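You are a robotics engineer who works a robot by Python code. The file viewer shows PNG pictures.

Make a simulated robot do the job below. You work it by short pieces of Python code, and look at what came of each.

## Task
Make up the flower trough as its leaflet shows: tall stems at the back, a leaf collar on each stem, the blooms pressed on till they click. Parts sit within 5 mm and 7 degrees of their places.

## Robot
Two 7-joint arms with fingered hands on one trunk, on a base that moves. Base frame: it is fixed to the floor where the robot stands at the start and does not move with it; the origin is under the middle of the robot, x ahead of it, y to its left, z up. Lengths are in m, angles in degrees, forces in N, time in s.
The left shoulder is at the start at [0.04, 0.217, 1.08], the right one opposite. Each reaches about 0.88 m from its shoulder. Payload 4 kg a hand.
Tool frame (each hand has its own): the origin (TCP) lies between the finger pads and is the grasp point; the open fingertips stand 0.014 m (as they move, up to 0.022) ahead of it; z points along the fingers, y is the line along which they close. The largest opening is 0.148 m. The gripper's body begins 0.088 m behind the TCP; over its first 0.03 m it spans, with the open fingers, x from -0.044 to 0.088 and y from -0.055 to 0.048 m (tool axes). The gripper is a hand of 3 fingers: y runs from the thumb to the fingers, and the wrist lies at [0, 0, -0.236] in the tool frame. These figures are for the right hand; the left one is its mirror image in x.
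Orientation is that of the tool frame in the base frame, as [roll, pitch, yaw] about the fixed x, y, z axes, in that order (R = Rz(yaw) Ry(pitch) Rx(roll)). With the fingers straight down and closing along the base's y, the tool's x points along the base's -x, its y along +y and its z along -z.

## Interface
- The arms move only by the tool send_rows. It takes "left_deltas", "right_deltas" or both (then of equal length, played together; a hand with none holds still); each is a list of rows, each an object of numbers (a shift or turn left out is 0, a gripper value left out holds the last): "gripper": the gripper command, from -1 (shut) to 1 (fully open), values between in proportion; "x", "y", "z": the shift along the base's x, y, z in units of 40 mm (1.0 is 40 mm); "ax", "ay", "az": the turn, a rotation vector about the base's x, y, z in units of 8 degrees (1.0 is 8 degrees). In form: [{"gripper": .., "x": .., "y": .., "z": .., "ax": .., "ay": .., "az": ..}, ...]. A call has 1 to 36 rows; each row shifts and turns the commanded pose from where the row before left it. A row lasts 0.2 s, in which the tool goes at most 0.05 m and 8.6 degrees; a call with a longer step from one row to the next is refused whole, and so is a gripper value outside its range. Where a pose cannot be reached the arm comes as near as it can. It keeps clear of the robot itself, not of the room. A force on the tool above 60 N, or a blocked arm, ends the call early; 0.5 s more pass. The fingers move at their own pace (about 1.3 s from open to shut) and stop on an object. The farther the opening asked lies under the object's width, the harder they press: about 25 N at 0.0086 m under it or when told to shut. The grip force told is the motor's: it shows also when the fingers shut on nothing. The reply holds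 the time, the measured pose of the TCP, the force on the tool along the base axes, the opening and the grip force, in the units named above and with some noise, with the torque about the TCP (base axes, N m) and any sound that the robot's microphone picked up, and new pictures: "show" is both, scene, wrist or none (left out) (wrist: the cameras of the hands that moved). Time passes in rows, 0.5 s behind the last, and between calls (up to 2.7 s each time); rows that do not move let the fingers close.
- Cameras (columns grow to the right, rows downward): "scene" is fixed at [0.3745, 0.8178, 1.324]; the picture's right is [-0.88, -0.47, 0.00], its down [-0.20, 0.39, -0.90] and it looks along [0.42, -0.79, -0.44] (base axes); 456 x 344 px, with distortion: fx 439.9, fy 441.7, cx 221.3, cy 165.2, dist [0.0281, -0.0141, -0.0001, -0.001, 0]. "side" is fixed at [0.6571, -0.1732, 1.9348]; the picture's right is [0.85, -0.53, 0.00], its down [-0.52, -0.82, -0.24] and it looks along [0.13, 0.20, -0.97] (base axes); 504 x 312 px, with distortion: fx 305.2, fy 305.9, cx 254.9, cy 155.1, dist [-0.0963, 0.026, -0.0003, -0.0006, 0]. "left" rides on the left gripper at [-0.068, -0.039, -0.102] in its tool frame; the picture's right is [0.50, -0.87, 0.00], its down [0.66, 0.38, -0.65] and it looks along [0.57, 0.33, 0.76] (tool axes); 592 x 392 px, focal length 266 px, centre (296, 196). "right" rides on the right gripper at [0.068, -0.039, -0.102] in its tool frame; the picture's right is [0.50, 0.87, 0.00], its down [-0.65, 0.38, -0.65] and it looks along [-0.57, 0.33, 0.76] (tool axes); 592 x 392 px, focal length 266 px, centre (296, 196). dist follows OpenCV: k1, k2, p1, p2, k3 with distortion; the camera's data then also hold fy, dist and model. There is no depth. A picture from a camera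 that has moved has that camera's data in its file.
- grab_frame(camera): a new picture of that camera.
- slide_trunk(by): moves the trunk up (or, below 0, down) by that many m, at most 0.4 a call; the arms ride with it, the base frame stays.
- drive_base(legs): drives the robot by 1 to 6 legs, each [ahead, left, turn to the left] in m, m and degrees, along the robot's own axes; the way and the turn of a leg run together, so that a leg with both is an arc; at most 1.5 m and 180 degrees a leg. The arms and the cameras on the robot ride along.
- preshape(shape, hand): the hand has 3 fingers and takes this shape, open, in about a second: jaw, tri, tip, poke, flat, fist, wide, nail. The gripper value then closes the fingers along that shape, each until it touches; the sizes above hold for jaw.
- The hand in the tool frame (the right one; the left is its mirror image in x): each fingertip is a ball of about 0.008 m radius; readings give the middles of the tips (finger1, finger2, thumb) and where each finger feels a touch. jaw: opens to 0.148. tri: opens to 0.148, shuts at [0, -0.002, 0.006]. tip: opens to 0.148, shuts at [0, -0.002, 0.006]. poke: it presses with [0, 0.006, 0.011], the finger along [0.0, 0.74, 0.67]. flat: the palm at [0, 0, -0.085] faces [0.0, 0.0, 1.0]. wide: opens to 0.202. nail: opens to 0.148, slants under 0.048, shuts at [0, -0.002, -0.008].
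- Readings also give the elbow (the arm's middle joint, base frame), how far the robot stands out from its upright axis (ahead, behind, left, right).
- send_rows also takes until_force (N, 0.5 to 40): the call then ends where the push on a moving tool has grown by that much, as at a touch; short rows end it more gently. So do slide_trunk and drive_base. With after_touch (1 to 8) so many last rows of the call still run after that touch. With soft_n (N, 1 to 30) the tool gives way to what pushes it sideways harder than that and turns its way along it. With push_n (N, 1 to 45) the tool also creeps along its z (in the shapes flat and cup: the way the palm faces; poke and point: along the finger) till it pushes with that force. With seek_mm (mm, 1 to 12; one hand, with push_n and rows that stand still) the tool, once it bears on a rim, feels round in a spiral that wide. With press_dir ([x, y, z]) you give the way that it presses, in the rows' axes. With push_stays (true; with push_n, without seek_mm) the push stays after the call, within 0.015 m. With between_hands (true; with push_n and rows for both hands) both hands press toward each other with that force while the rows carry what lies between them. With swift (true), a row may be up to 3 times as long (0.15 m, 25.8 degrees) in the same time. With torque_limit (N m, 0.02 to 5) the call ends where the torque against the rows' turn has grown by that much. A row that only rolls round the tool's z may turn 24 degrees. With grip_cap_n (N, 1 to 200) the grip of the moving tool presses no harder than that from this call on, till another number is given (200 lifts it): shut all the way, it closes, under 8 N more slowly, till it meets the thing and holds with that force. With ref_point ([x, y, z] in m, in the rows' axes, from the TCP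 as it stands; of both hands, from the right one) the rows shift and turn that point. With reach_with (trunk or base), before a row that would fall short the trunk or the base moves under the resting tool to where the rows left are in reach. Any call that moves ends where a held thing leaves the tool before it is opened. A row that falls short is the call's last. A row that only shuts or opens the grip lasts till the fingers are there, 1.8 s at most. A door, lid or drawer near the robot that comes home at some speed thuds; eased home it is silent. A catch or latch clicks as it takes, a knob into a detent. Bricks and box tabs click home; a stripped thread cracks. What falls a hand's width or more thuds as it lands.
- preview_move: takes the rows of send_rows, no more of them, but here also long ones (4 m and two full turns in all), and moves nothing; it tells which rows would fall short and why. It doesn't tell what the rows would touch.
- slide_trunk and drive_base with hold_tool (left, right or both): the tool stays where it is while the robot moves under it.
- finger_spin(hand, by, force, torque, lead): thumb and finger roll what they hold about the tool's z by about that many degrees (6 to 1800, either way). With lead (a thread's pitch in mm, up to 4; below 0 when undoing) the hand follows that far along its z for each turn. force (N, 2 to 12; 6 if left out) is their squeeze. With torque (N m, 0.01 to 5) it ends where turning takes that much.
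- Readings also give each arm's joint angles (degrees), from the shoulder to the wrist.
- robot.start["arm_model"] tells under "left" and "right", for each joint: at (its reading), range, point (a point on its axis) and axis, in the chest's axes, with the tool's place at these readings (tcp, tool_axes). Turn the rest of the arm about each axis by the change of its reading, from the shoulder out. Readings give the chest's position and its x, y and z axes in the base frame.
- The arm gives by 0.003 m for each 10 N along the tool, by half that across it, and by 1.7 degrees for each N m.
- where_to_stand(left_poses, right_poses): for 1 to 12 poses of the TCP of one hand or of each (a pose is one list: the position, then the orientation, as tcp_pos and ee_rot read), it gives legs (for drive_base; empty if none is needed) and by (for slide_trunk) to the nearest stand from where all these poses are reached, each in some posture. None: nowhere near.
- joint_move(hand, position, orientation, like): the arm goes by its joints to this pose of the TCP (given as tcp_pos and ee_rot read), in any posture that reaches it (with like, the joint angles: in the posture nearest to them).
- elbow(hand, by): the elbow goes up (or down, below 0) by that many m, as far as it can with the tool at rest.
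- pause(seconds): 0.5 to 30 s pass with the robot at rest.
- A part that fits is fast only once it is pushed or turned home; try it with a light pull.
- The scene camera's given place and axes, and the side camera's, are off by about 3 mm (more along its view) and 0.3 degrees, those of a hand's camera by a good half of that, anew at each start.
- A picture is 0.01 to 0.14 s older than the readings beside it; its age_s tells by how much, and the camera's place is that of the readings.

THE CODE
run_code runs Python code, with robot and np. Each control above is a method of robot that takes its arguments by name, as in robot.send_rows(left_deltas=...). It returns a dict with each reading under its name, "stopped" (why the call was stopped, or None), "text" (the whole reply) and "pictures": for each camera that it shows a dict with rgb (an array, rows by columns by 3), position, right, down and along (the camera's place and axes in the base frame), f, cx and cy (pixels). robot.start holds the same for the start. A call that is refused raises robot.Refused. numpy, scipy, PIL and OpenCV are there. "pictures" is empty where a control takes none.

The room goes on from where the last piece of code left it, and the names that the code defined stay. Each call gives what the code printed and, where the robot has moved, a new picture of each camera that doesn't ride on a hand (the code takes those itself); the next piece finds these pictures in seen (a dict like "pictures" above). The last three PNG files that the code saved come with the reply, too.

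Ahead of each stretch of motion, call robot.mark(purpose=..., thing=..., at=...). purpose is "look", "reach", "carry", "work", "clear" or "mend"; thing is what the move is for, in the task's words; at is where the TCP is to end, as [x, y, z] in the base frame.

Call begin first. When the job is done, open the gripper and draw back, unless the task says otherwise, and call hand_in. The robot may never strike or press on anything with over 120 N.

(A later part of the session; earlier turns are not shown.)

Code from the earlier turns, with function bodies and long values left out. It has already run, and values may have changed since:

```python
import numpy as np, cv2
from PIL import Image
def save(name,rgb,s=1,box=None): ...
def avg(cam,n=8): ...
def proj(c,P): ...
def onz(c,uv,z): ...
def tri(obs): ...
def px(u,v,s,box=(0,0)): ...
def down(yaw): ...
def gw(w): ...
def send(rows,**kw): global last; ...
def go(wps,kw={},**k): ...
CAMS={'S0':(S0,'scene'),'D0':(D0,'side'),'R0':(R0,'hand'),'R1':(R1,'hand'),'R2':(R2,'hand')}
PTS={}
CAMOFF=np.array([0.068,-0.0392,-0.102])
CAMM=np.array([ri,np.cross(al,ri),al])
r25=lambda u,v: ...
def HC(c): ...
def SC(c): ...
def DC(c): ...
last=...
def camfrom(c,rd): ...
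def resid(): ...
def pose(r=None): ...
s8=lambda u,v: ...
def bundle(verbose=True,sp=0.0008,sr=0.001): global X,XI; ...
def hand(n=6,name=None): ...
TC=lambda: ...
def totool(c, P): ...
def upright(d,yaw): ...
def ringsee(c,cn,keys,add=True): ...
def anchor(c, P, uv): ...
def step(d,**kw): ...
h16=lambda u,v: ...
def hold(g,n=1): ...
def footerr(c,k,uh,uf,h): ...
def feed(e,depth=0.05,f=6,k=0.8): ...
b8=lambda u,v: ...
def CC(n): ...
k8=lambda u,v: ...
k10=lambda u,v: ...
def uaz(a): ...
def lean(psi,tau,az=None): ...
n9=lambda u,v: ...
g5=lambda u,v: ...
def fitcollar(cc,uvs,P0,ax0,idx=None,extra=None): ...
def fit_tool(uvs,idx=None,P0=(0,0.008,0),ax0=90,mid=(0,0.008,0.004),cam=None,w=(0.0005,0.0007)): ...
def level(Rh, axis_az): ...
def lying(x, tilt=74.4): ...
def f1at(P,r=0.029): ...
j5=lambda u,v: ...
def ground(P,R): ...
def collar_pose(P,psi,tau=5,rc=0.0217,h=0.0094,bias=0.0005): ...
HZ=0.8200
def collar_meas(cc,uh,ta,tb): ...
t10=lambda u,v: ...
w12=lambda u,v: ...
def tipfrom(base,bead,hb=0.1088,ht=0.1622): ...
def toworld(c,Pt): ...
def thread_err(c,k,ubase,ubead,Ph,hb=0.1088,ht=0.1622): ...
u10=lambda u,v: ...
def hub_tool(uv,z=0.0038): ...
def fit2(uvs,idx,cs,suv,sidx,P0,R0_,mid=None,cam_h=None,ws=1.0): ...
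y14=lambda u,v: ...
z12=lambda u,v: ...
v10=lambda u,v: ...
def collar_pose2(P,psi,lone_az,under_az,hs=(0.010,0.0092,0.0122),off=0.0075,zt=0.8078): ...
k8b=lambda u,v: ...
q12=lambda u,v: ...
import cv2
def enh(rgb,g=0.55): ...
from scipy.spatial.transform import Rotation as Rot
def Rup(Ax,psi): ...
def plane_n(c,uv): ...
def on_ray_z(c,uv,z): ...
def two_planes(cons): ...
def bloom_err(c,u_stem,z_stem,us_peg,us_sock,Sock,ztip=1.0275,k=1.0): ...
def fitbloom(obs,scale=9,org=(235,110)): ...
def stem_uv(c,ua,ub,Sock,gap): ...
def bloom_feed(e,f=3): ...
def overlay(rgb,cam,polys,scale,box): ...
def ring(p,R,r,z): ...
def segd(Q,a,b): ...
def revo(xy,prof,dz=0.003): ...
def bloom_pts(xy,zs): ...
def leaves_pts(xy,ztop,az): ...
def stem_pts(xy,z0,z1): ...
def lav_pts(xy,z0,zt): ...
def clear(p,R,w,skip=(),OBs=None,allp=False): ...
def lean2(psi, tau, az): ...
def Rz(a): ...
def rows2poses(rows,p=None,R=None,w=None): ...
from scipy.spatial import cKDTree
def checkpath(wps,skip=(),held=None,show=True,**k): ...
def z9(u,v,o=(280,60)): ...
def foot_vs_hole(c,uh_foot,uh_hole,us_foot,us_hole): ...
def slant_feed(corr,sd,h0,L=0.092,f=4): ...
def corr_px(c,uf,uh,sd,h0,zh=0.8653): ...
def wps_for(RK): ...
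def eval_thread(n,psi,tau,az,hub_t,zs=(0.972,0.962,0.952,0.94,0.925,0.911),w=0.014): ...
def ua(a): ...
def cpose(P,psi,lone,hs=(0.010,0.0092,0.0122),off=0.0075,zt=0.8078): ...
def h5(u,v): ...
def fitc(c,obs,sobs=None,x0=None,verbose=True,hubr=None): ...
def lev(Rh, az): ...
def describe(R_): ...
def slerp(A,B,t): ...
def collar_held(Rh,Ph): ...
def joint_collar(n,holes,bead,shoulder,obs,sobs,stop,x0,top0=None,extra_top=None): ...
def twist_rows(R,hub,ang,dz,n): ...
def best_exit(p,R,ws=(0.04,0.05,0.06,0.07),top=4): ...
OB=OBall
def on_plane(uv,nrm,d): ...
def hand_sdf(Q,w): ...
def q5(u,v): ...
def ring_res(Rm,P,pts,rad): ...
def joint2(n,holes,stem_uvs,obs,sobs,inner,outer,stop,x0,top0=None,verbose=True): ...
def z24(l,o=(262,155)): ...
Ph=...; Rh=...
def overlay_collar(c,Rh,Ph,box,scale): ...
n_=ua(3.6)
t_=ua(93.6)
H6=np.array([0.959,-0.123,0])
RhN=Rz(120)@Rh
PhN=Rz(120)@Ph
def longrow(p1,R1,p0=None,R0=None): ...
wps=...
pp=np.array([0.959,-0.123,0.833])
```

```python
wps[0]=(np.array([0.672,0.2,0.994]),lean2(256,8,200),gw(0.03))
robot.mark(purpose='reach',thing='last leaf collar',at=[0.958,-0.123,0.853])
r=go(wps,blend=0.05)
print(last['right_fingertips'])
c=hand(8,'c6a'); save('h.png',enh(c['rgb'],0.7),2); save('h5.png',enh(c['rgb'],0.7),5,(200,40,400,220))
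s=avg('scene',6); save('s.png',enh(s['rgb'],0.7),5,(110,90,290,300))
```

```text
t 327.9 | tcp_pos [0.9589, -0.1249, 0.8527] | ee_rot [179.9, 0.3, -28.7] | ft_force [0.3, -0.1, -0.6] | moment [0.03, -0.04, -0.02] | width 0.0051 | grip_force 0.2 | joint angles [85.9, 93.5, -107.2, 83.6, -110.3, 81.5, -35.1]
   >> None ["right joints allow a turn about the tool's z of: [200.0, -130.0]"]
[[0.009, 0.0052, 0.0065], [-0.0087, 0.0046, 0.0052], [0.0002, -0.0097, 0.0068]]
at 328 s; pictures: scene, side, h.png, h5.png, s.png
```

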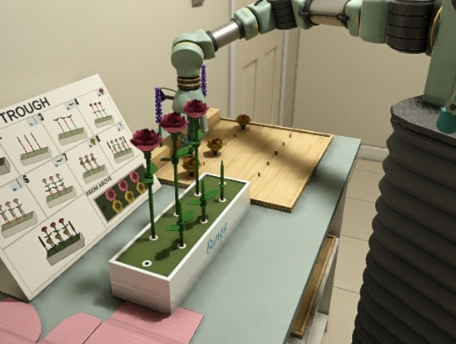

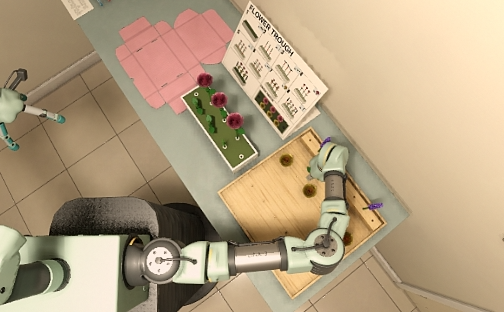

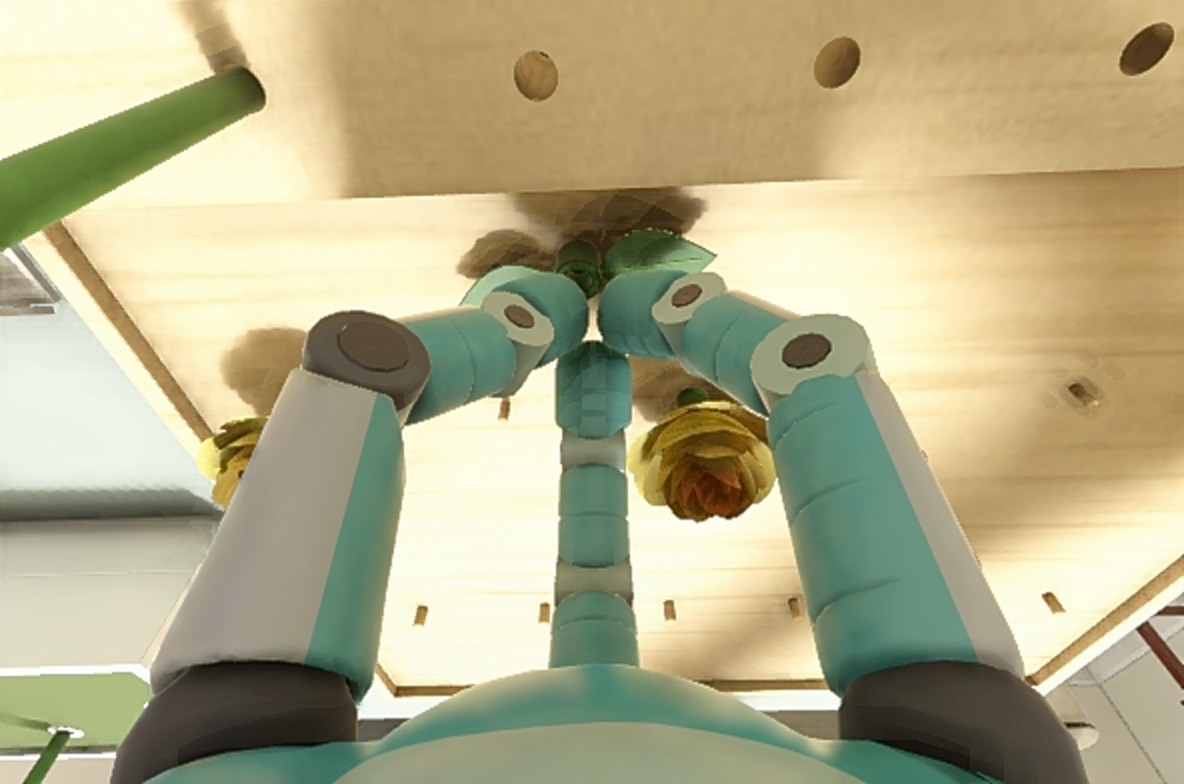

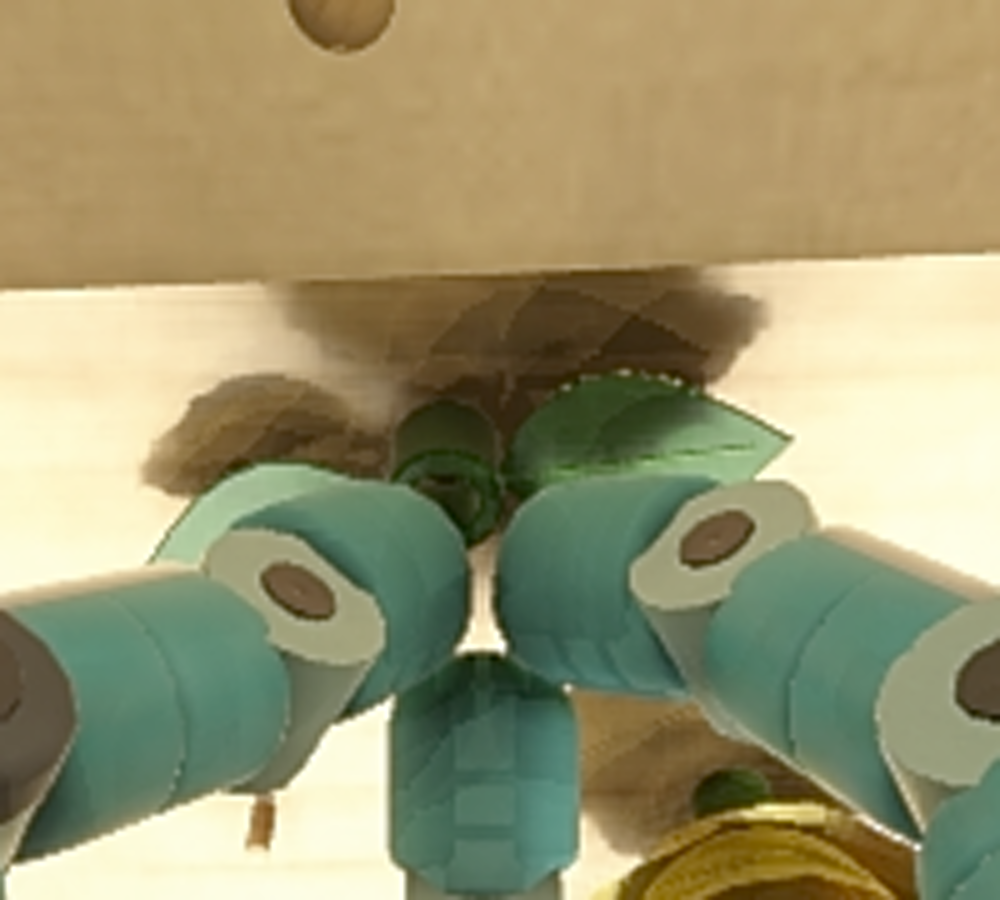

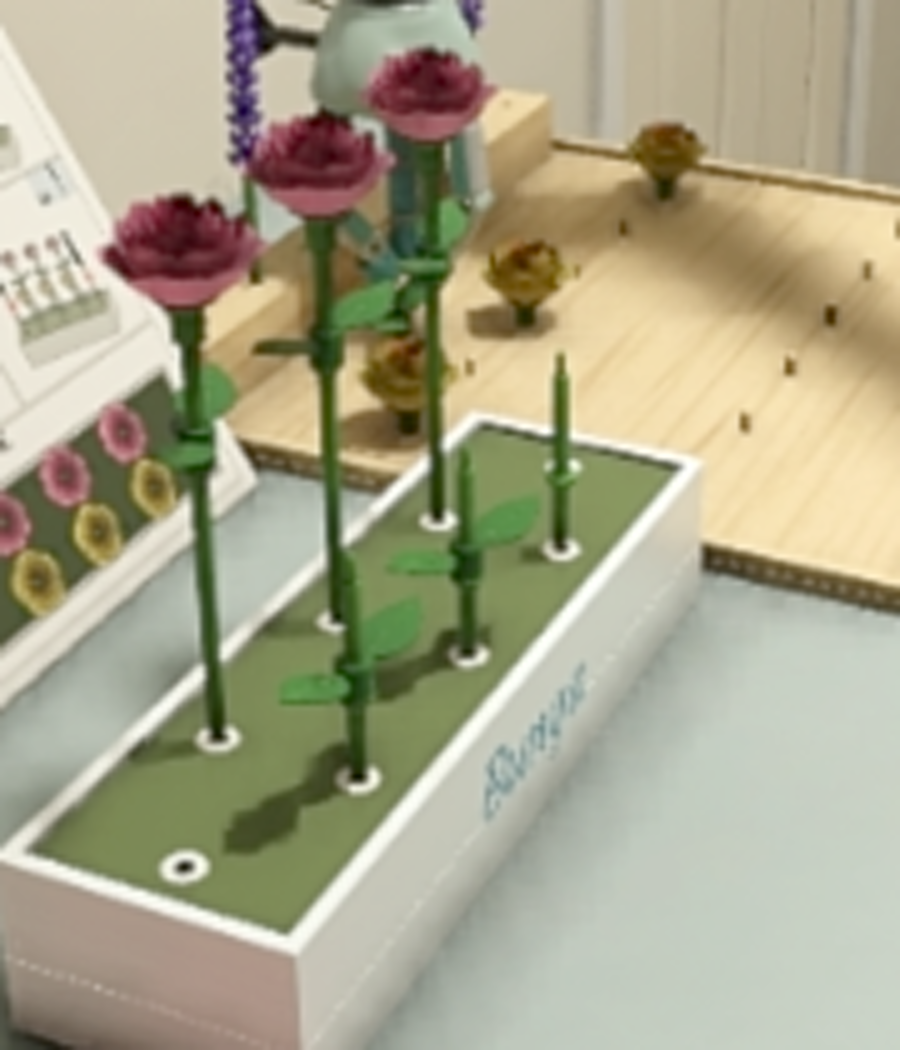

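```python
c=hand(16,'c6a')
save('z.png',enh(c['rgb'],0.55),24,(270,112,312,156))
print('rack edge',onz(c,px(10,290,5,(200,40)),0.849),onz(c,px(990,254,5,(200,40)),0.849))
for u in [(420,622),(543,619),(670,616),(795,614),(1050,596),(505,400)]: print(onz(c,px(*u,2),0.8078))
print('V1 hole',onz(c,px(243,88,2),0.849),[onz(c,px(*u,2),0.849) for u in [(536,75),(837,62),(1146,48)]])
```

```text
rack edge [ 0.9969 -0.0868  0.849 ] [ 1.0015 -0.1638  0.849 ]
[ 0.729  -0.0297  0.8078]
[ 0.7346 -0.1018  0.8078]
[ 0.74   -0.1751  0.8078]
[ 0.7442 -0.2463  0.8078]
[ 0.7681 -0.38    0.8078]
[ 0.9054 -0.0941  0.8078]
V1 hole [ 1.0153 -0.0626  0.849 ] [array([ 1.0185, -0.114 ,  0.849 ]), array([ 1.0216, -0.1653,  0.849 ]), array([ 1.0248, -0.2164,  0.849 ])]
at 328 s; pictures: z.png
```

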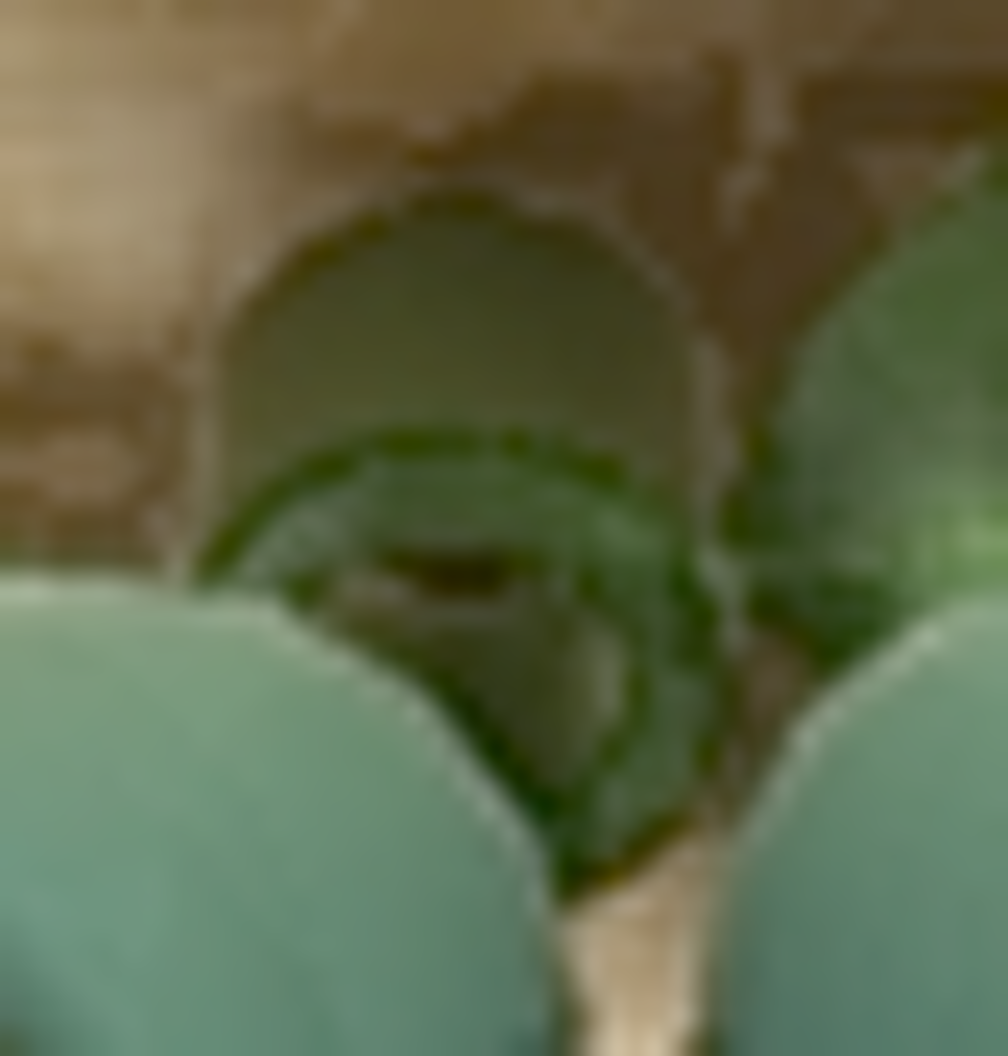

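```python
uh=px(462,678,24,(270,112)); P6=onz(c,uh,HZ); print(HZ,P6, 'tip',onz(c,px(790,438,5,(200,40)),HZ+0.0049))
tip=onz(c,px(790,438,5,(200,40)),HZ+0.0049); d=P6-tip; print('axis',np.degrees(np.arctan2(d[1],d[0])),np.linalg.norm(d[:2]))
# width check for scale
print('hub width',np.linalg.norm(onz(c,px(200,660,24,(270,112)),HZ)-onz(c,px(725,660,24,(270,112)),HZ)))
# yellow bloom Y2 size
for z in (0.835,0.84):
    a=onz(c,px(630,455,2),z); b=onz(c,px(778,455,2),z); print(z,(a+b)/2,np.linalg.norm(a-b))
print('Y2 socket base',onz(c,px(692,400,2),0.8078))
pb=onz(c,px(505,400,2),0.8078)
print([ (z,proj(c,pb+[0,0,z])*2) for z in (0.008,0.012)])
```

```text
0.82 [ 0.9627 -0.121   0.82  ] tip [ 0.9737 -0.1573  0.8249]
axis 106.89787890813507 0.03789034798145441
hub width 0.012343555773077684
0.835 [ 0.907  -0.1634  0.835 ] 0.04899532533768121
0.84 [ 0.9125 -0.1617  0.84  ] 0.046941427107269826
Y2 socket base [ 0.9071 -0.1632  0.8078]
[(0.008, array([[501.7546, 414.4261]])), (0.012, array([[500.3101, 422.2483]]))]
at 328 s; pictures: none, as the robot has not moved
```

```python
for k in ('rack','pin1','Y1','Y2','V1'): OB[k]=OB[k]+[0.002,0.0015,0]
p,R=pose(); tgt=np.array([0.9613,-0.1211])
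robot.mark(purpose='reach',thing='last leaf collar',at=[0.9613,-0.1211,0.8335])
e=tgt-p[:2]
rows=[step([e[0]*0.6,e[1]*0.6,-0.004],gripper=gw(0.0005)),step([e[0]*0.3,e[1]*0.3,-0.005]),step([0,0,-0.004]),step([0,0,-0.003])]+[step([0,0,-0.0015])]*5
r=send(rows,until_force=2)
print(last['right_fingertips'])
c=hand(8,'c6b'); save('h5.png',enh(c['rgb'],0.6),5,(200,70,400,250))
```

```text
t 329.7 | tcp_pos [0.9621, -0.1222, 0.8355] | ee_rot [179.8, 0.3, -28.7] | ft_force [0.2, 0.0, -0.1] | moment [0.0, 0.02, 0.0] | width 0.0 | grip_force 15.2 | joint angles [83.9, 91.5, -108.7, 81.4, -107.5, 77.5, -34.3]
   >> stopped in row 6 (right hand): the force on the tool changed by as much as was asked; the commanded pose now lies on the row's line, as far along as the tool got ["right joints allow a turn about the tool's z of: [200.0, -130.0]", "stopped in row 6 (right hand): the force on the tool changed by as much as was asked; the commanded pose now lies on the row's line, as far along as the tool got"]
[[0.0048, 0.004, 0.0057], [-0.0067, 0.0043, 0.0064], [0.0007, -0.0058, 0.0059]]
at 330 s; pictures: scene, side, h5.png
```

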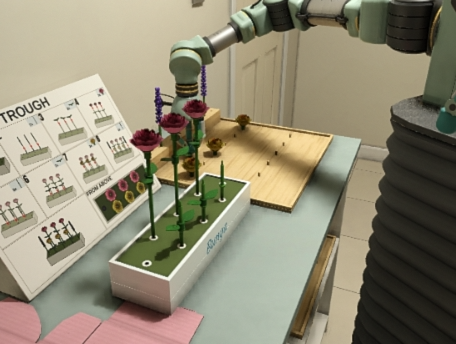

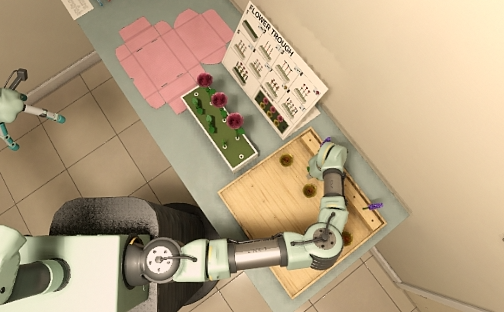

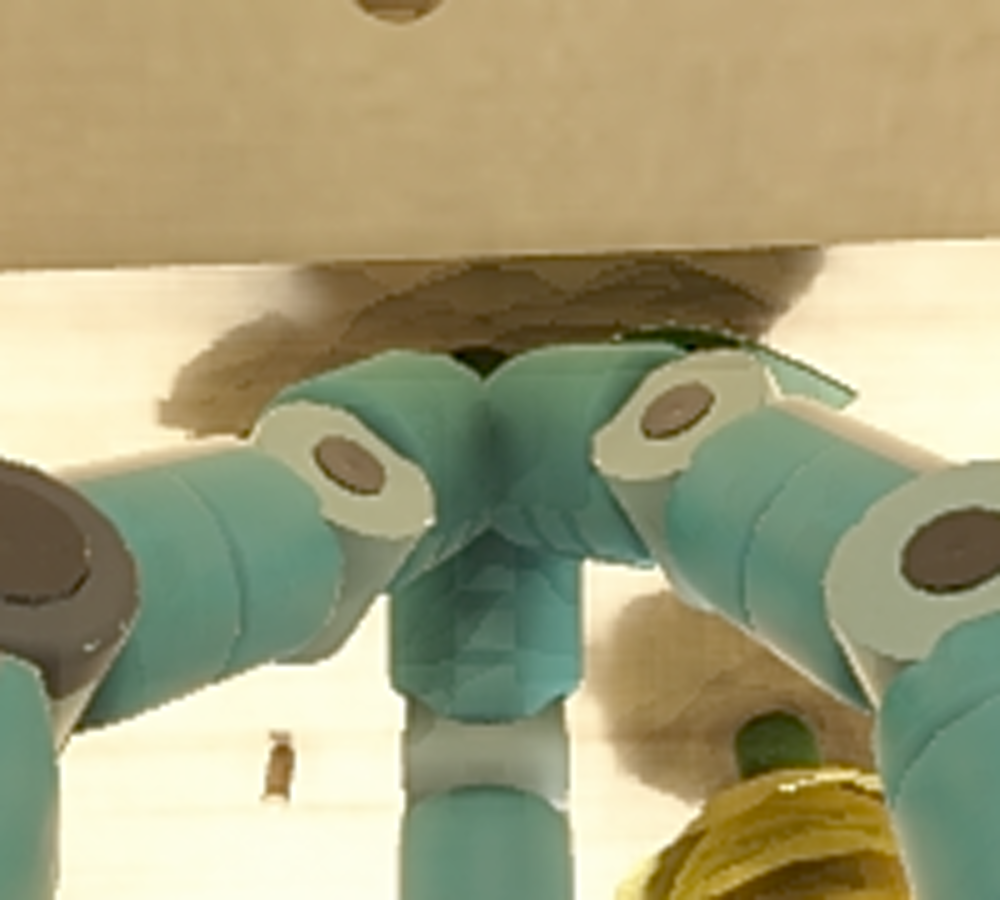

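```python
save('z.png',enh(c['rgb'],0.5),24,(275,125,317,160))
e_=onz(c,px(480,347,5,(200,70)),0.8078); print('rear foot',e_,'-> hub',e_-0.0065*ua(1), 'tcp',pose()[0])
tip2=onz(c,px(856,398,5,(200,70)),HZ+0.0049); print('tip',tip2,tip)
c0=CAMS['c6a'][0]
print(tri([(c0,px(790,438,5,(200,40))),(c,px(856,398,5,(200,70)))]))
print('rack edge',onz(c,px(10,270,5,(200,70)),0.849),onz(c,px(990,240,5,(200,70)),0.849))
```

```text
rear foot [ 0.9692 -0.1222  0.8078] -> hub [ 0.9627 -0.1223  0.8078] tcp [ 0.9621 -0.1222  0.8355]
tip [ 0.974  -0.1585  0.8249] [ 0.9737 -0.1573  0.8249]
(array([ 0.9755, -0.1571,  0.8278]), array([ 1.192 , -0.5742, -1.0978,  0.5296]))
rack edge [ 0.9975 -0.0881  0.849 ] [ 1.0013 -0.157   0.849 ]
at 330 s; pictures: z.png
```

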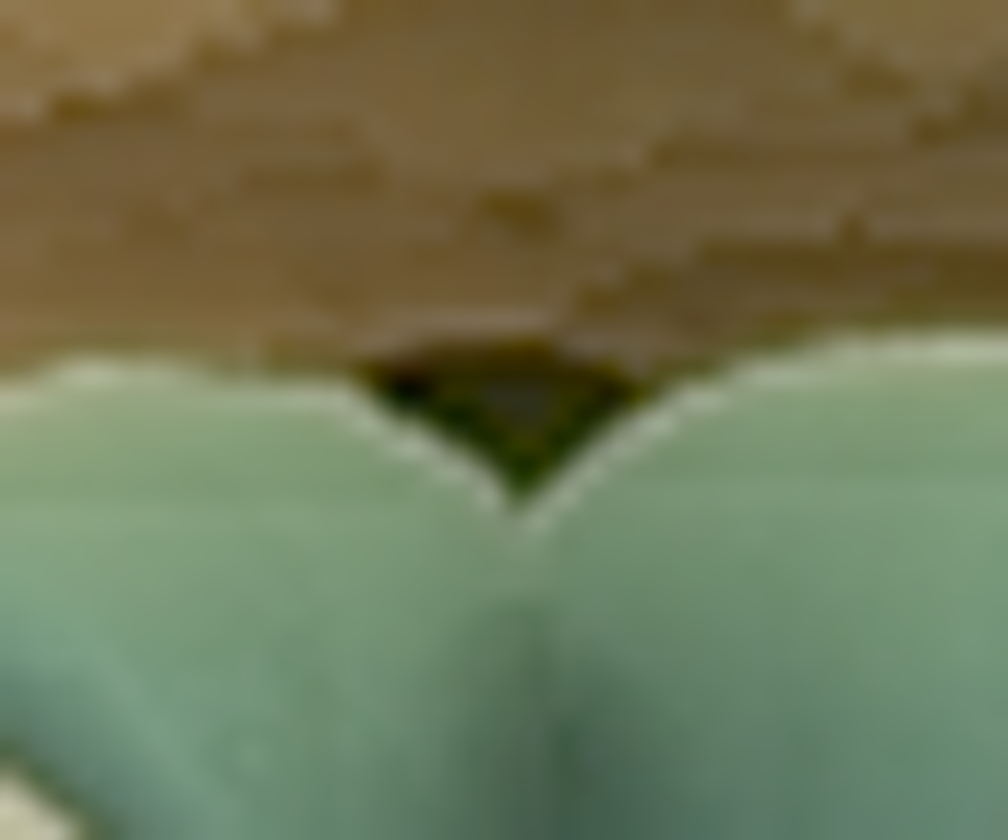

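```python
p,R=pose(); D=n_*-0.0145+t_*0.019
us=np.array([0,0.04,0.12,0.23,0.35,0.48,0.61,0.74,0.86,0.95,1.0]); ds=np.clip(us*1.3,0,1); ds=np.array([0,0.07,0.2,0.36,0.52,0.67,0.8,0.9,0.96,0.99,1.0])
rows=[step([0,0,0])]*3+[dict(step(D*(ds[i+1]-ds[i])),az=-57*(us[i+1]-us[i])/8) for i in range(10)]
print(min(clear(a-[0,0,0.0015],b,0.0) for a,b,_ in rows2poses(rows)))
robot.mark(purpose='work',thing='last leaf collar (slide it clear of the rack)',at=(p+D-[0,0,0.0015]).tolist())
r=send(rows,push_n=3)
print(last['right_fingertips'])
c=hand(8,'c6c'); save('h.png',enh(c['rgb'],0.7),2); save('h5.png',enh(c['rgb'],0.6),5,(200,70,400,250))
```

```text
(8.1, 'rack', 'th')
t 332.8 | tcp_pos [0.9452, -0.1023, 0.8363] | ee_rot [179.8, 0.1, -85.9] | ft_force [0.2, -0.1, 2.6] | moment [-0.02, -0.01, 0.01] | width 0.0 | grip_force 14.7 | joint angles [80.8, 91.3, -105.3, 86.2, -109.6, 77.2, 28.3]
   >> None ["right joints allow a turn about the tool's z of: [140.0, -200.0]"]
[[0.0052, 0.0025, 0.0063], [-0.0067, 0.0043, 0.0064], [0.0007, -0.0058, 0.0059]]
at 333 s; pictures: scene, side, h.png, h5.png
```

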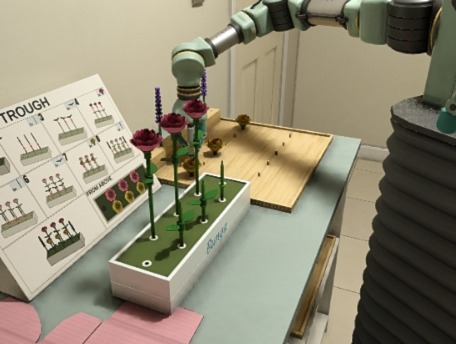

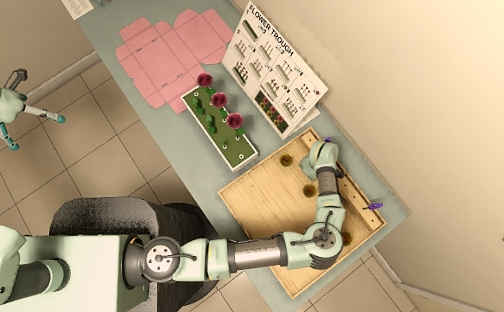

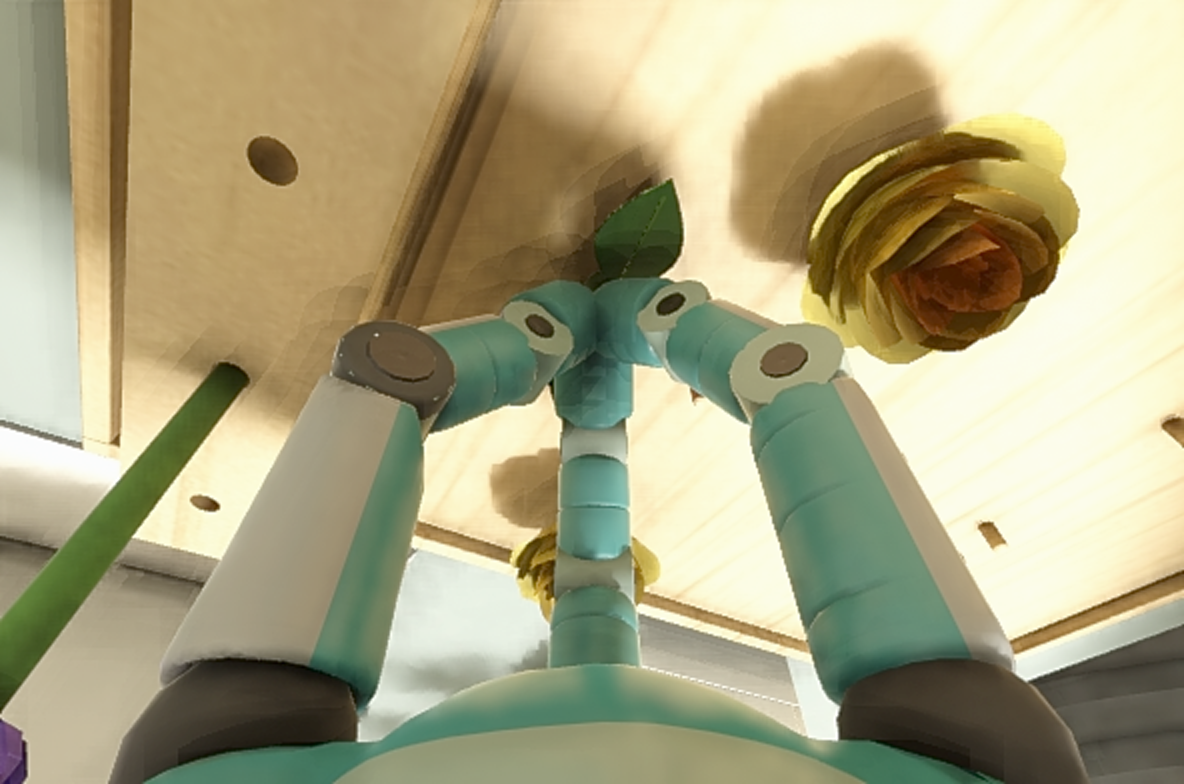

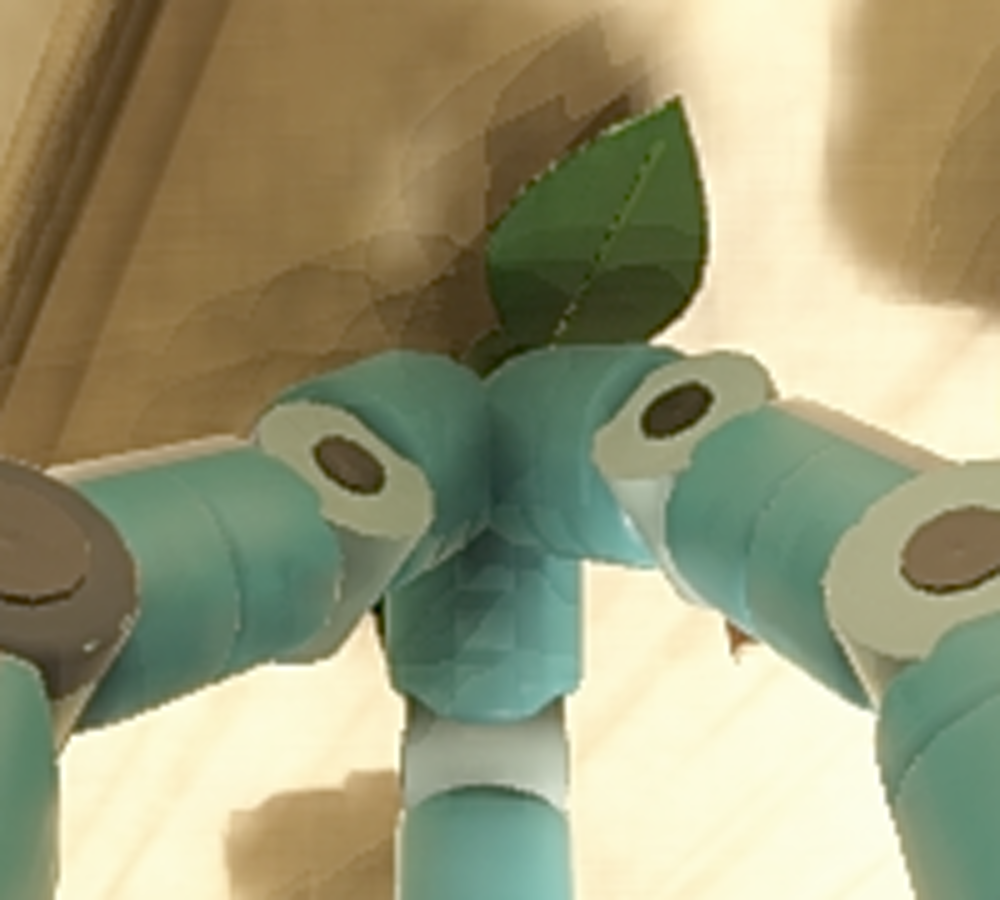

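```python
p,R=pose()
tip=onz(c,px(680,97,5,(200,70)),HZ+0.0049+0.0015); rib=onz(c,px(557,335,5,(200,70)),HZ-0.001+0.0015)
foot=onz(c,px(505,330,5,(200,70)),0.8093); hubn=foot-0.0065*ua(304)
d=rib-tip; ax=np.degrees(np.arctan2(d[1],d[0])); print('tip',tip,'rib',rib,'axis',ax,'hub by foot',hubn,'by tip',tip+0.039*ua(ax))
print('Y2',(onz(c,px(805,270,2),0.838)+onz(c,px(1078,215,2),0.838))/2)
Hn=np.array([0.945,-0.1045,0])
for nm,psi,lone in (('N',ax+120,ax+90),('T',ax+180,ax+270)):
    pg,Rg=cpose(Hn,psi,lone); print(nm,clear(pg,Rg,0.043,allp=True))
for az in (155,165,175,185,195):
    R_=lev(RhN,az); out=[]
    for z in (0.975,0.94,0.9117):
        p_=np.r_[PTS['F3'][:2],z]-R_@PhN; out.append(clear(p_,R_,0.014,skip=('stemF3',)))
    out.append(clear(p_,R_,0.055,skip=('stemF3',)))
    print(az,[float(v) for v in describe(R_).values()],out,robot.preview_move(right_deltas=[longrow(p_,R_)])['text'].split('\n')[0][:90])
print('bloom twist')
for n in ('F1','F3'):
  for tau in (8,14):
    print(n,tau,[(psi,clear(np.r_[PTS[n][:2],0.982],lean2(psi,tau,psi-30),0.05,skip=('stem'+n,))[0]) for psi in range(175,255,8)])
```

```text
tip [ 0.9539 -0.1448  0.8264] rib [ 0.9473 -0.1191  0.8205] axis 104.45984121074697 hub by foot [ 0.9446 -0.1065  0.8093] by tip [ 0.9442 -0.107   0.8264]
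Y2 [ 0.9053 -0.167   0.838 ]
N [(2.4, 'rack', 'th'), (10.9, 'pin1', 'f1'), (14.7, 'Y2', 'f1'), (16.4, 'V1', 'palm')]
T [(-9.1, 'Y2', 'f1'), (-3.3, 'rack', 'th'), (8.5, 'pin1', 'f2'), (13.1, 'Y1', 'f2')]
155 [34.6, 314.0, 91.0] [(-12.4, 'pinkB3', 'palm'), (-13.2, 'pinkB3', 'palm'), (-17.2, 'leafB3', 'palm'), (-17.2, 'leafB3', 'palm')] every row is in reach
165 [34.6, 324.0, 101.0] [(-17.9, 'pinkB3', 'palm'), (-20.6, 'pinkB3', 'palm'), (-21.7, 'leafB3', 'palm'), (-21.7, 'leafB3', 'palm')] every row is in reach
175 [34.6, 334.0, 111.0] [(-22.2, 'pinkB3', 'palm'), (-25.7, 'pinkB3', 'palm'), (-22.4, 'leafB3', 'palm'), (-22.4, 'leafB3', 'palm')] every row is in reach
185 [34.6, 344.0, 121.0] [(-25.1, 'pinkB3', 'palm'), (-30.4, 'pinkB3', 'palm'), (-22.1, 'leafB3', 'palm'), (-22.1, 'leafB3', 'palm')] every row is in reach
195 [34.6, 354.0, 131.0] [(-26.5, 'pinkB3', 'palm'), (-33.7, 'pinkB3', 'palm'), (-24.6, 'stemB3', 'palm'), (-24.6, 'stemB3', 'palm')] every row is in reach
bloom twist
F1 8 [(175, -9.1), (183, -8.5), (191, -7.8), (199, -2.0), (207, 4.7), (215, 11.0), (223, 10.9), (231, 7.8), (239, 1.5), (247, -4.9)]
F1 14 [(175, -7.3), (183, -7.5), (191, -6.8), (199, -0.8), (207, 5.6), (215, 12.1), (223, 16.2), (231, 12.2), (239, 6.3), (247, 0.1)]
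F3 8 [(175, -9.3), (183, -7.8), (191, -7.0), (199, -0.6), (207, 5.4), (215, 8.9), (223, 10.8), (231, 7.7), (239, 1.3), (247, -5.0)]
F3 14 [(175, -8.1), (183, -8.2), (191, -5.8), (199, 0.5), (207, 6.9), (215, 10.4), (223, 15.0), (231, 10.9), (239, 5.3), (247, -0.0)]
at 333 s; pictures: scene, side
```

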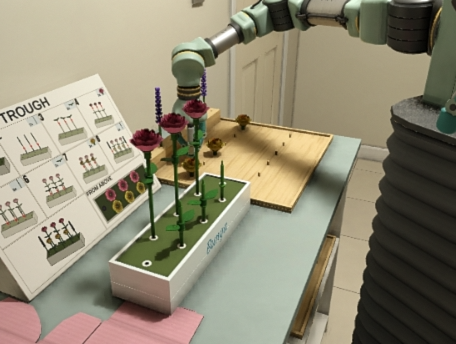

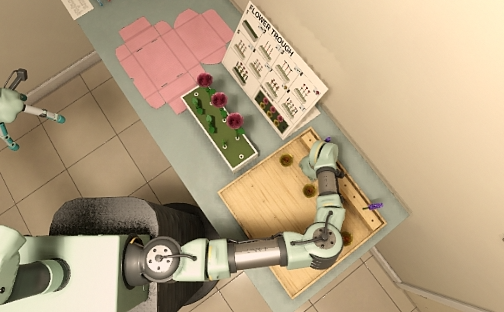

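```python
p,R=pose(); tgt=np.array([0.9443,-0.1060]); e=tgt-p[:2]
robot.mark(purpose='mend',thing='last leaf collar (fingertips round its hub, to turn it)',at=[0.9443,-0.106,0.835])
r=send([step([0,0,0.003]),step([e[0]*0.5,e[1]*0.5,0.001],gripper=gw(0.008)),step([e[0]*0.4,e[1]*0.4,0])],grip_cap_n=2.5)
print(last['right_fingertips'])
c=hand(10,'c6d'); save('h5.png',enh(c['rgb'],0.55),5,(200,70,400,250)); save('z.png',enh(c['rgb'],0.5),24,(275,120,317,162))
```

```text
t 333.9 | tcp_pos [0.9443, -0.106, 0.8399] | ee_rot [179.8, 0.2, -85.9] | ft_force [1.0, -0.2, -0.5] | moment [0.03, 0.01, 0.02] | width 0.0073 | grip_force 0.1 | joint angles [80.9, 92.0, -104.8, 86.8, -110.1, 77.9, 28.1]
   >> None ["right joints allow a turn about the tool's z of: [140.0, -200.0]"]
[[0.0095, 0.0062, 0.0061], [-0.0107, 0.0061, 0.0066], [0.0003, -0.0122, 0.0058]]
at 334 s; pictures: scene, side, h5.png, z.png
```

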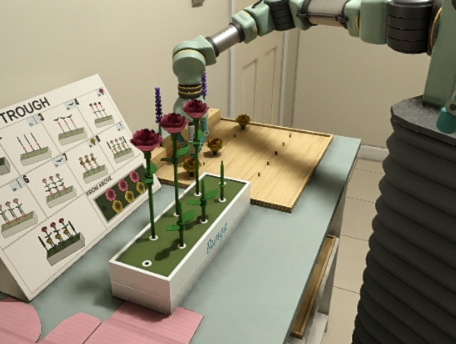

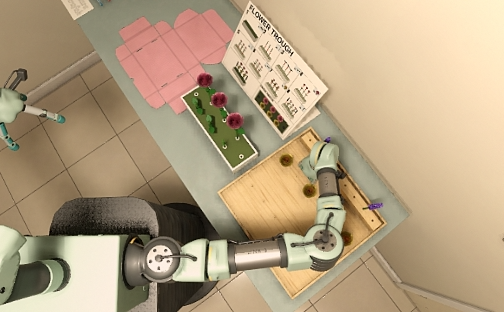

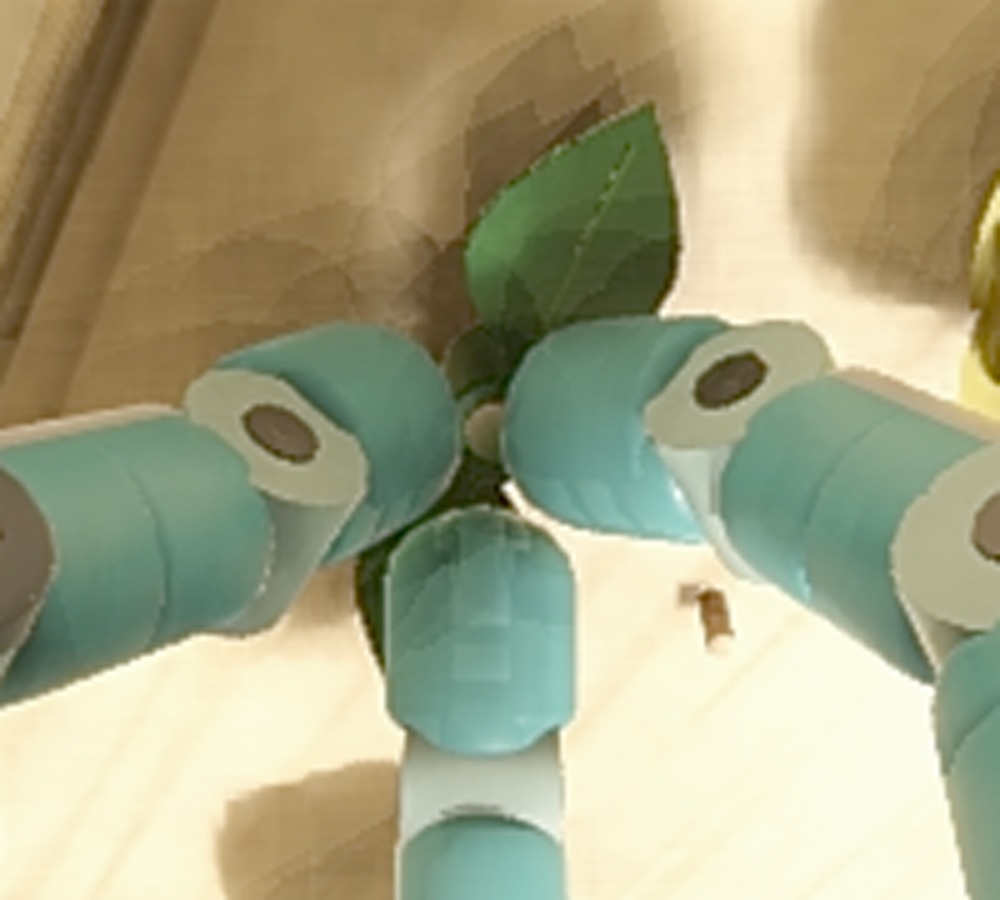

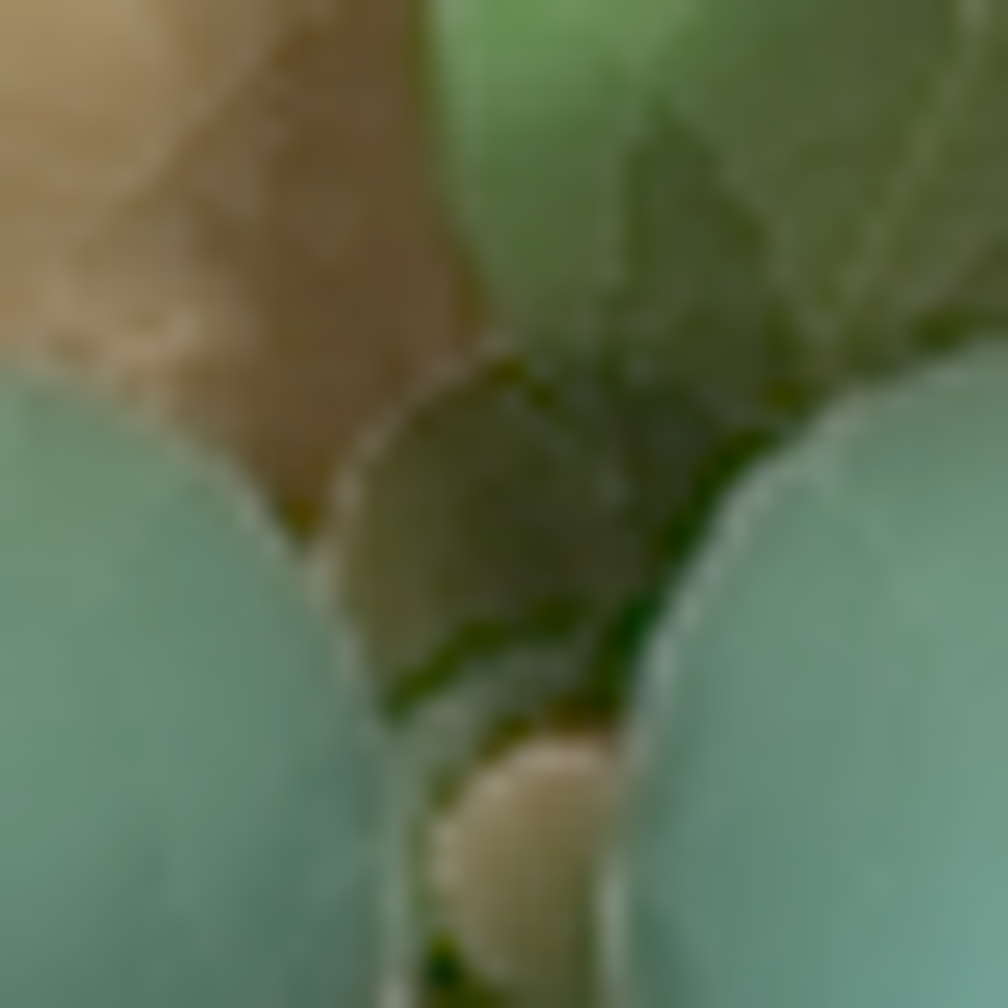

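```python
p,R=pose(); uh=px(607,882,24,(275,120))
for z in (0.82,0.8215): print(z,onz(c,uh,z)-p)
P6=onz(c,uh,0.821); ctr=p+R@np.mean(last['right_fingertips'],0); e=(P6-ctr)[:2]; print(e)
if np.linalg.norm(e)<0.003:
    r=send([step([e[0]*0.75,e[1]*0.75,-0.001])]+[step([0,0,-0.0015])]*6,until_force=2)
    print(last['right_fingertips'])
    c=hand(10,'c6e'); save('h5.png',enh(c['rgb'],0.55),5,(200,70,400,250))
```

```text
0.82 [-0.0014 -0.0023 -0.0199]
0.8215 [-0.0008 -0.003  -0.0184]
[-0.0009 -0.0031]
at 334 s; pictures: none, as the robot has not moved
```

```python
p,R=pose(); polys=[]
for t in last['right_fingertips']:
    C_=p+R@np.array(t); v=C_-c['position']; v/=np.linalg.norm(v); a=np.cross(v,[0,0,1]); a/=np.linalg.norm(a); b=np.cross(v,a)
    polys.append((np.array([C_+0.0085*(a*np.cos(x)+b*np.sin(x)) for x in np.linspace(0,6.29,40)]),(255,0,0)))
for z,r_ in ((0.821,0.0065),(0.821,0.00385),(0.809,0.0065)):
    polys.append((np.array([[P6[0]+r_*np.cos(x),P6[1]+r_*np.sin(x),z] for x in np.linspace(0,6.29,40)]),(255,255,0)))
Image.fromarray(overlay(enh(c['rgb'],0.55),c,polys,10,(250,110,345,205))).save('o.png')
print('tip now',onz(c,px(652,103,5,(200,70)),0.8264))
```

```text
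tip now [ 0.9535 -0.146   0.8264]
at 334 s; pictures: o.png
```

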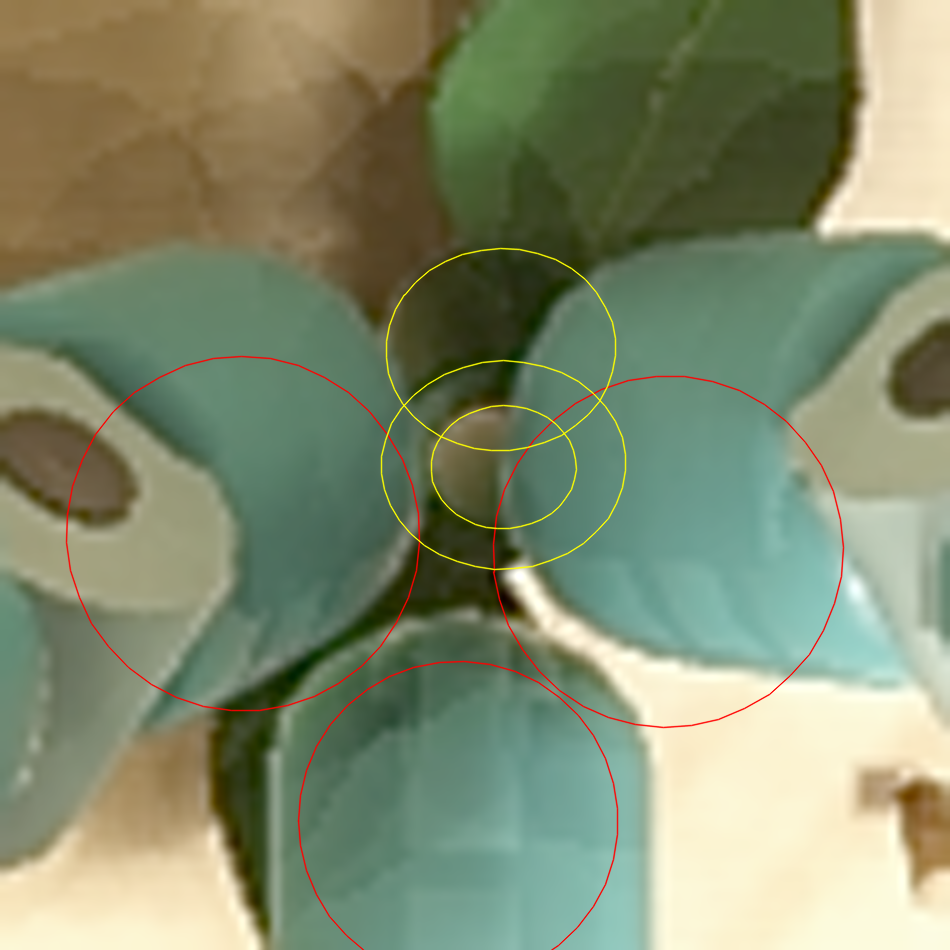

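```python
ca,cb,cc_,cd_=[CAMS[k][0] for k in ('c6a','c6b','c6c','c6d')]
A=enh(ca['rgb'],0.7); B=enh(cd_['rgb'],0.7)
def crop(im,u,v,s=12,r=14):
    u=int(round(u));v=int(round(v)); return cv2.resize(np.ascontiguousarray(im[v-r:v+r,u-r:u+r]),None,fx=s,fy=s,interpolation=cv2.INTER_CUBIC),(u-r,v-r)
marks={'hole':[1.0185,-0.114,0.849],'pin':[0.903,-0.095,0.8078]}
rowsI=[]
for k,P in marks.items():
    ims=[]
    for cam_ in (ca,cb,cd_):
        uv=np.ravel(proj(cam_,np.array(P))); uv=np.clip(uv,15,[570,370]); im,o=crop(enh(cam_['rgb'],0.9),*uv); ims.append(im); print(k,o)
    rowsI.append(np.hstack(ims))
Image.fromarray(np.vstack(rowsI)).save('o.png')
```

```text
hole (254, 23)
hole (259, 47)
hole (113, 70)
pin (240, 188)
pin (241, 208)
pin (324, 176)
at 334 s; pictures: o.png
```

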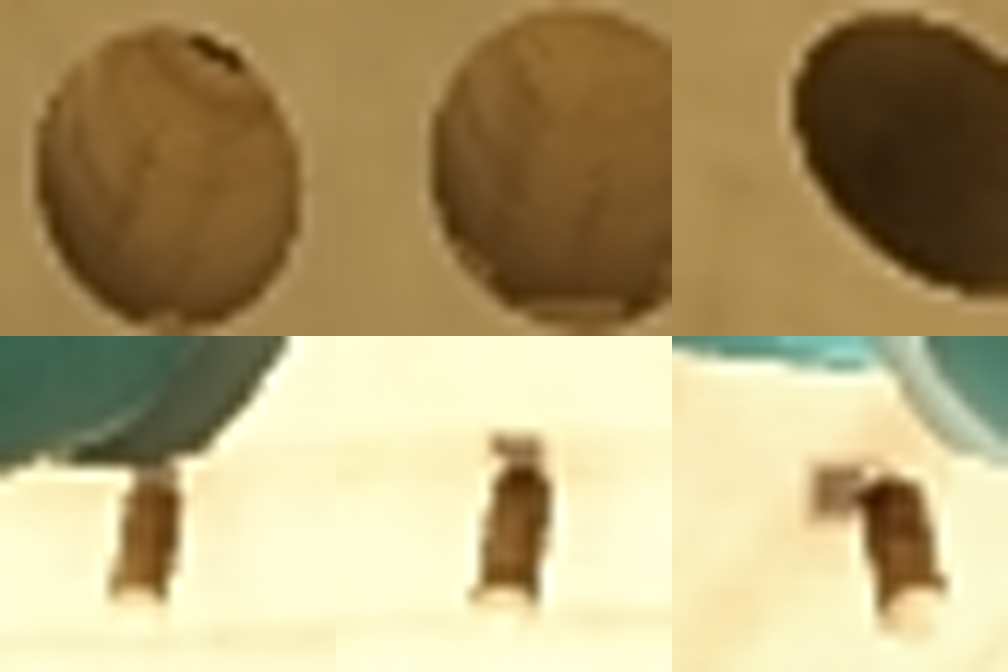

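```python
ho=[px(170,178,12,(254,23)),px(570-336,168,12,(259,47)),px(935-672,155,12,(113,70))]
pb=[px(152,495-336,12,(240,188)),px(524-336,490-336,12,(241,208)),px(893-672,502-336,12,(324,176))]
pt=[px(138,602-336,12,(240,188)),px(505-336,605-336,12,(241,208)),px(914-672,607-336,12,(324,176))]
for nm,o,z in (('hole',ho,0.849),('pinbase',pb,0.8078),('pintop',pt,0.8178)):
    print(nm,[np.round(onz(k,u,z),4) for k,u in zip((ca,cb,cd_),o)],tri(list(zip((ca,cb,cd_),o))))
print(CAMOFF,CAMM)
```

```text
hole [array([ 1.0184, -0.114 ,  0.849 ]), array([ 1.0188, -0.1157,  0.849 ]), array([ 1.0165, -0.1162,  0.849 ])] (array([ 1.0177, -0.1145,  0.8456]), array([ 2.3156,  0.4108, -3.0091,  0.5437, -0.3375, -1.2887]))
pinbase [array([ 0.9044, -0.094 ,  0.8078]), array([ 0.9047, -0.096 ,  0.8078]), array([ 0.9011, -0.0965,  0.8078])] (array([ 0.8978, -0.0936,  0.8015]), array([ 1.1646,  0.8405, -1.6921,  0.2566, -0.2579, -1.0913]))
pintop [array([ 0.9049, -0.0944,  0.8178]), array([ 0.906 , -0.0962,  0.8178]), array([ 0.9021, -0.0973,  0.8178])] (array([ 0.898 , -0.0938,  0.8112]), array([ 1.0313,  0.3863, -1.4163,  0.3837, -0.1486, -0.7959]))
[ 0.068  -0.0392 -0.102 ] [[ 0.5     0.866   0.    ]
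 [-0.6561  0.3788 -0.6527]
 [-0.5653  0.3264  0.7576]]
at 334 s; pictures: none, as the robot has not moved
```

```python
e=np.array([-0.0022,-0.0007])
r=send([step([e[0]*0.8,e[1]*0.8,-0.001])]+[step([0,0,-0.0015])]*6,until_force=2)
print(last['right_fingertips'])
c=hand(10,'c6e'); save('h5.png',enh(c['rgb'],0.5),8,(235,80,360,205))
```

```text
t 335.6 | tcp_pos [0.9437, -0.1059, 0.8344] | ee_rot [179.8, 0.1, -85.9] | ft_force [0.6, -0.6, 0.8] | moment [0.0, -0.01, 0.01] | width 0.0083 | grip_force 0.1 | joint angles [80.2, 91.8, -105.1, 86.8, -109.6, 76.7, 28.7]
   >> stopped in row 6 (right hand): the force on the tool changed by as much as was asked; the commanded pose now lies on the row's line, as far along as the tool got ['right_touch: [[0.0114, 0.0006, 0.0149], [-0.011, 0.0009, 0.0151], -]', "right joints allow a turn about the tool's z of: [140.0, -200.0]", "stopped in row 6 (right hand): the force on the tool changed by as much as was asked; the commanded pose now lies on the row's line, as far along as the tool got"]
[[0.0099, 0.0059, 0.0055], [-0.0107, 0.0061, 0.0066], [0.0003, -0.0122, 0.0058]]
at 336 s; pictures: scene, side, h5.png
```

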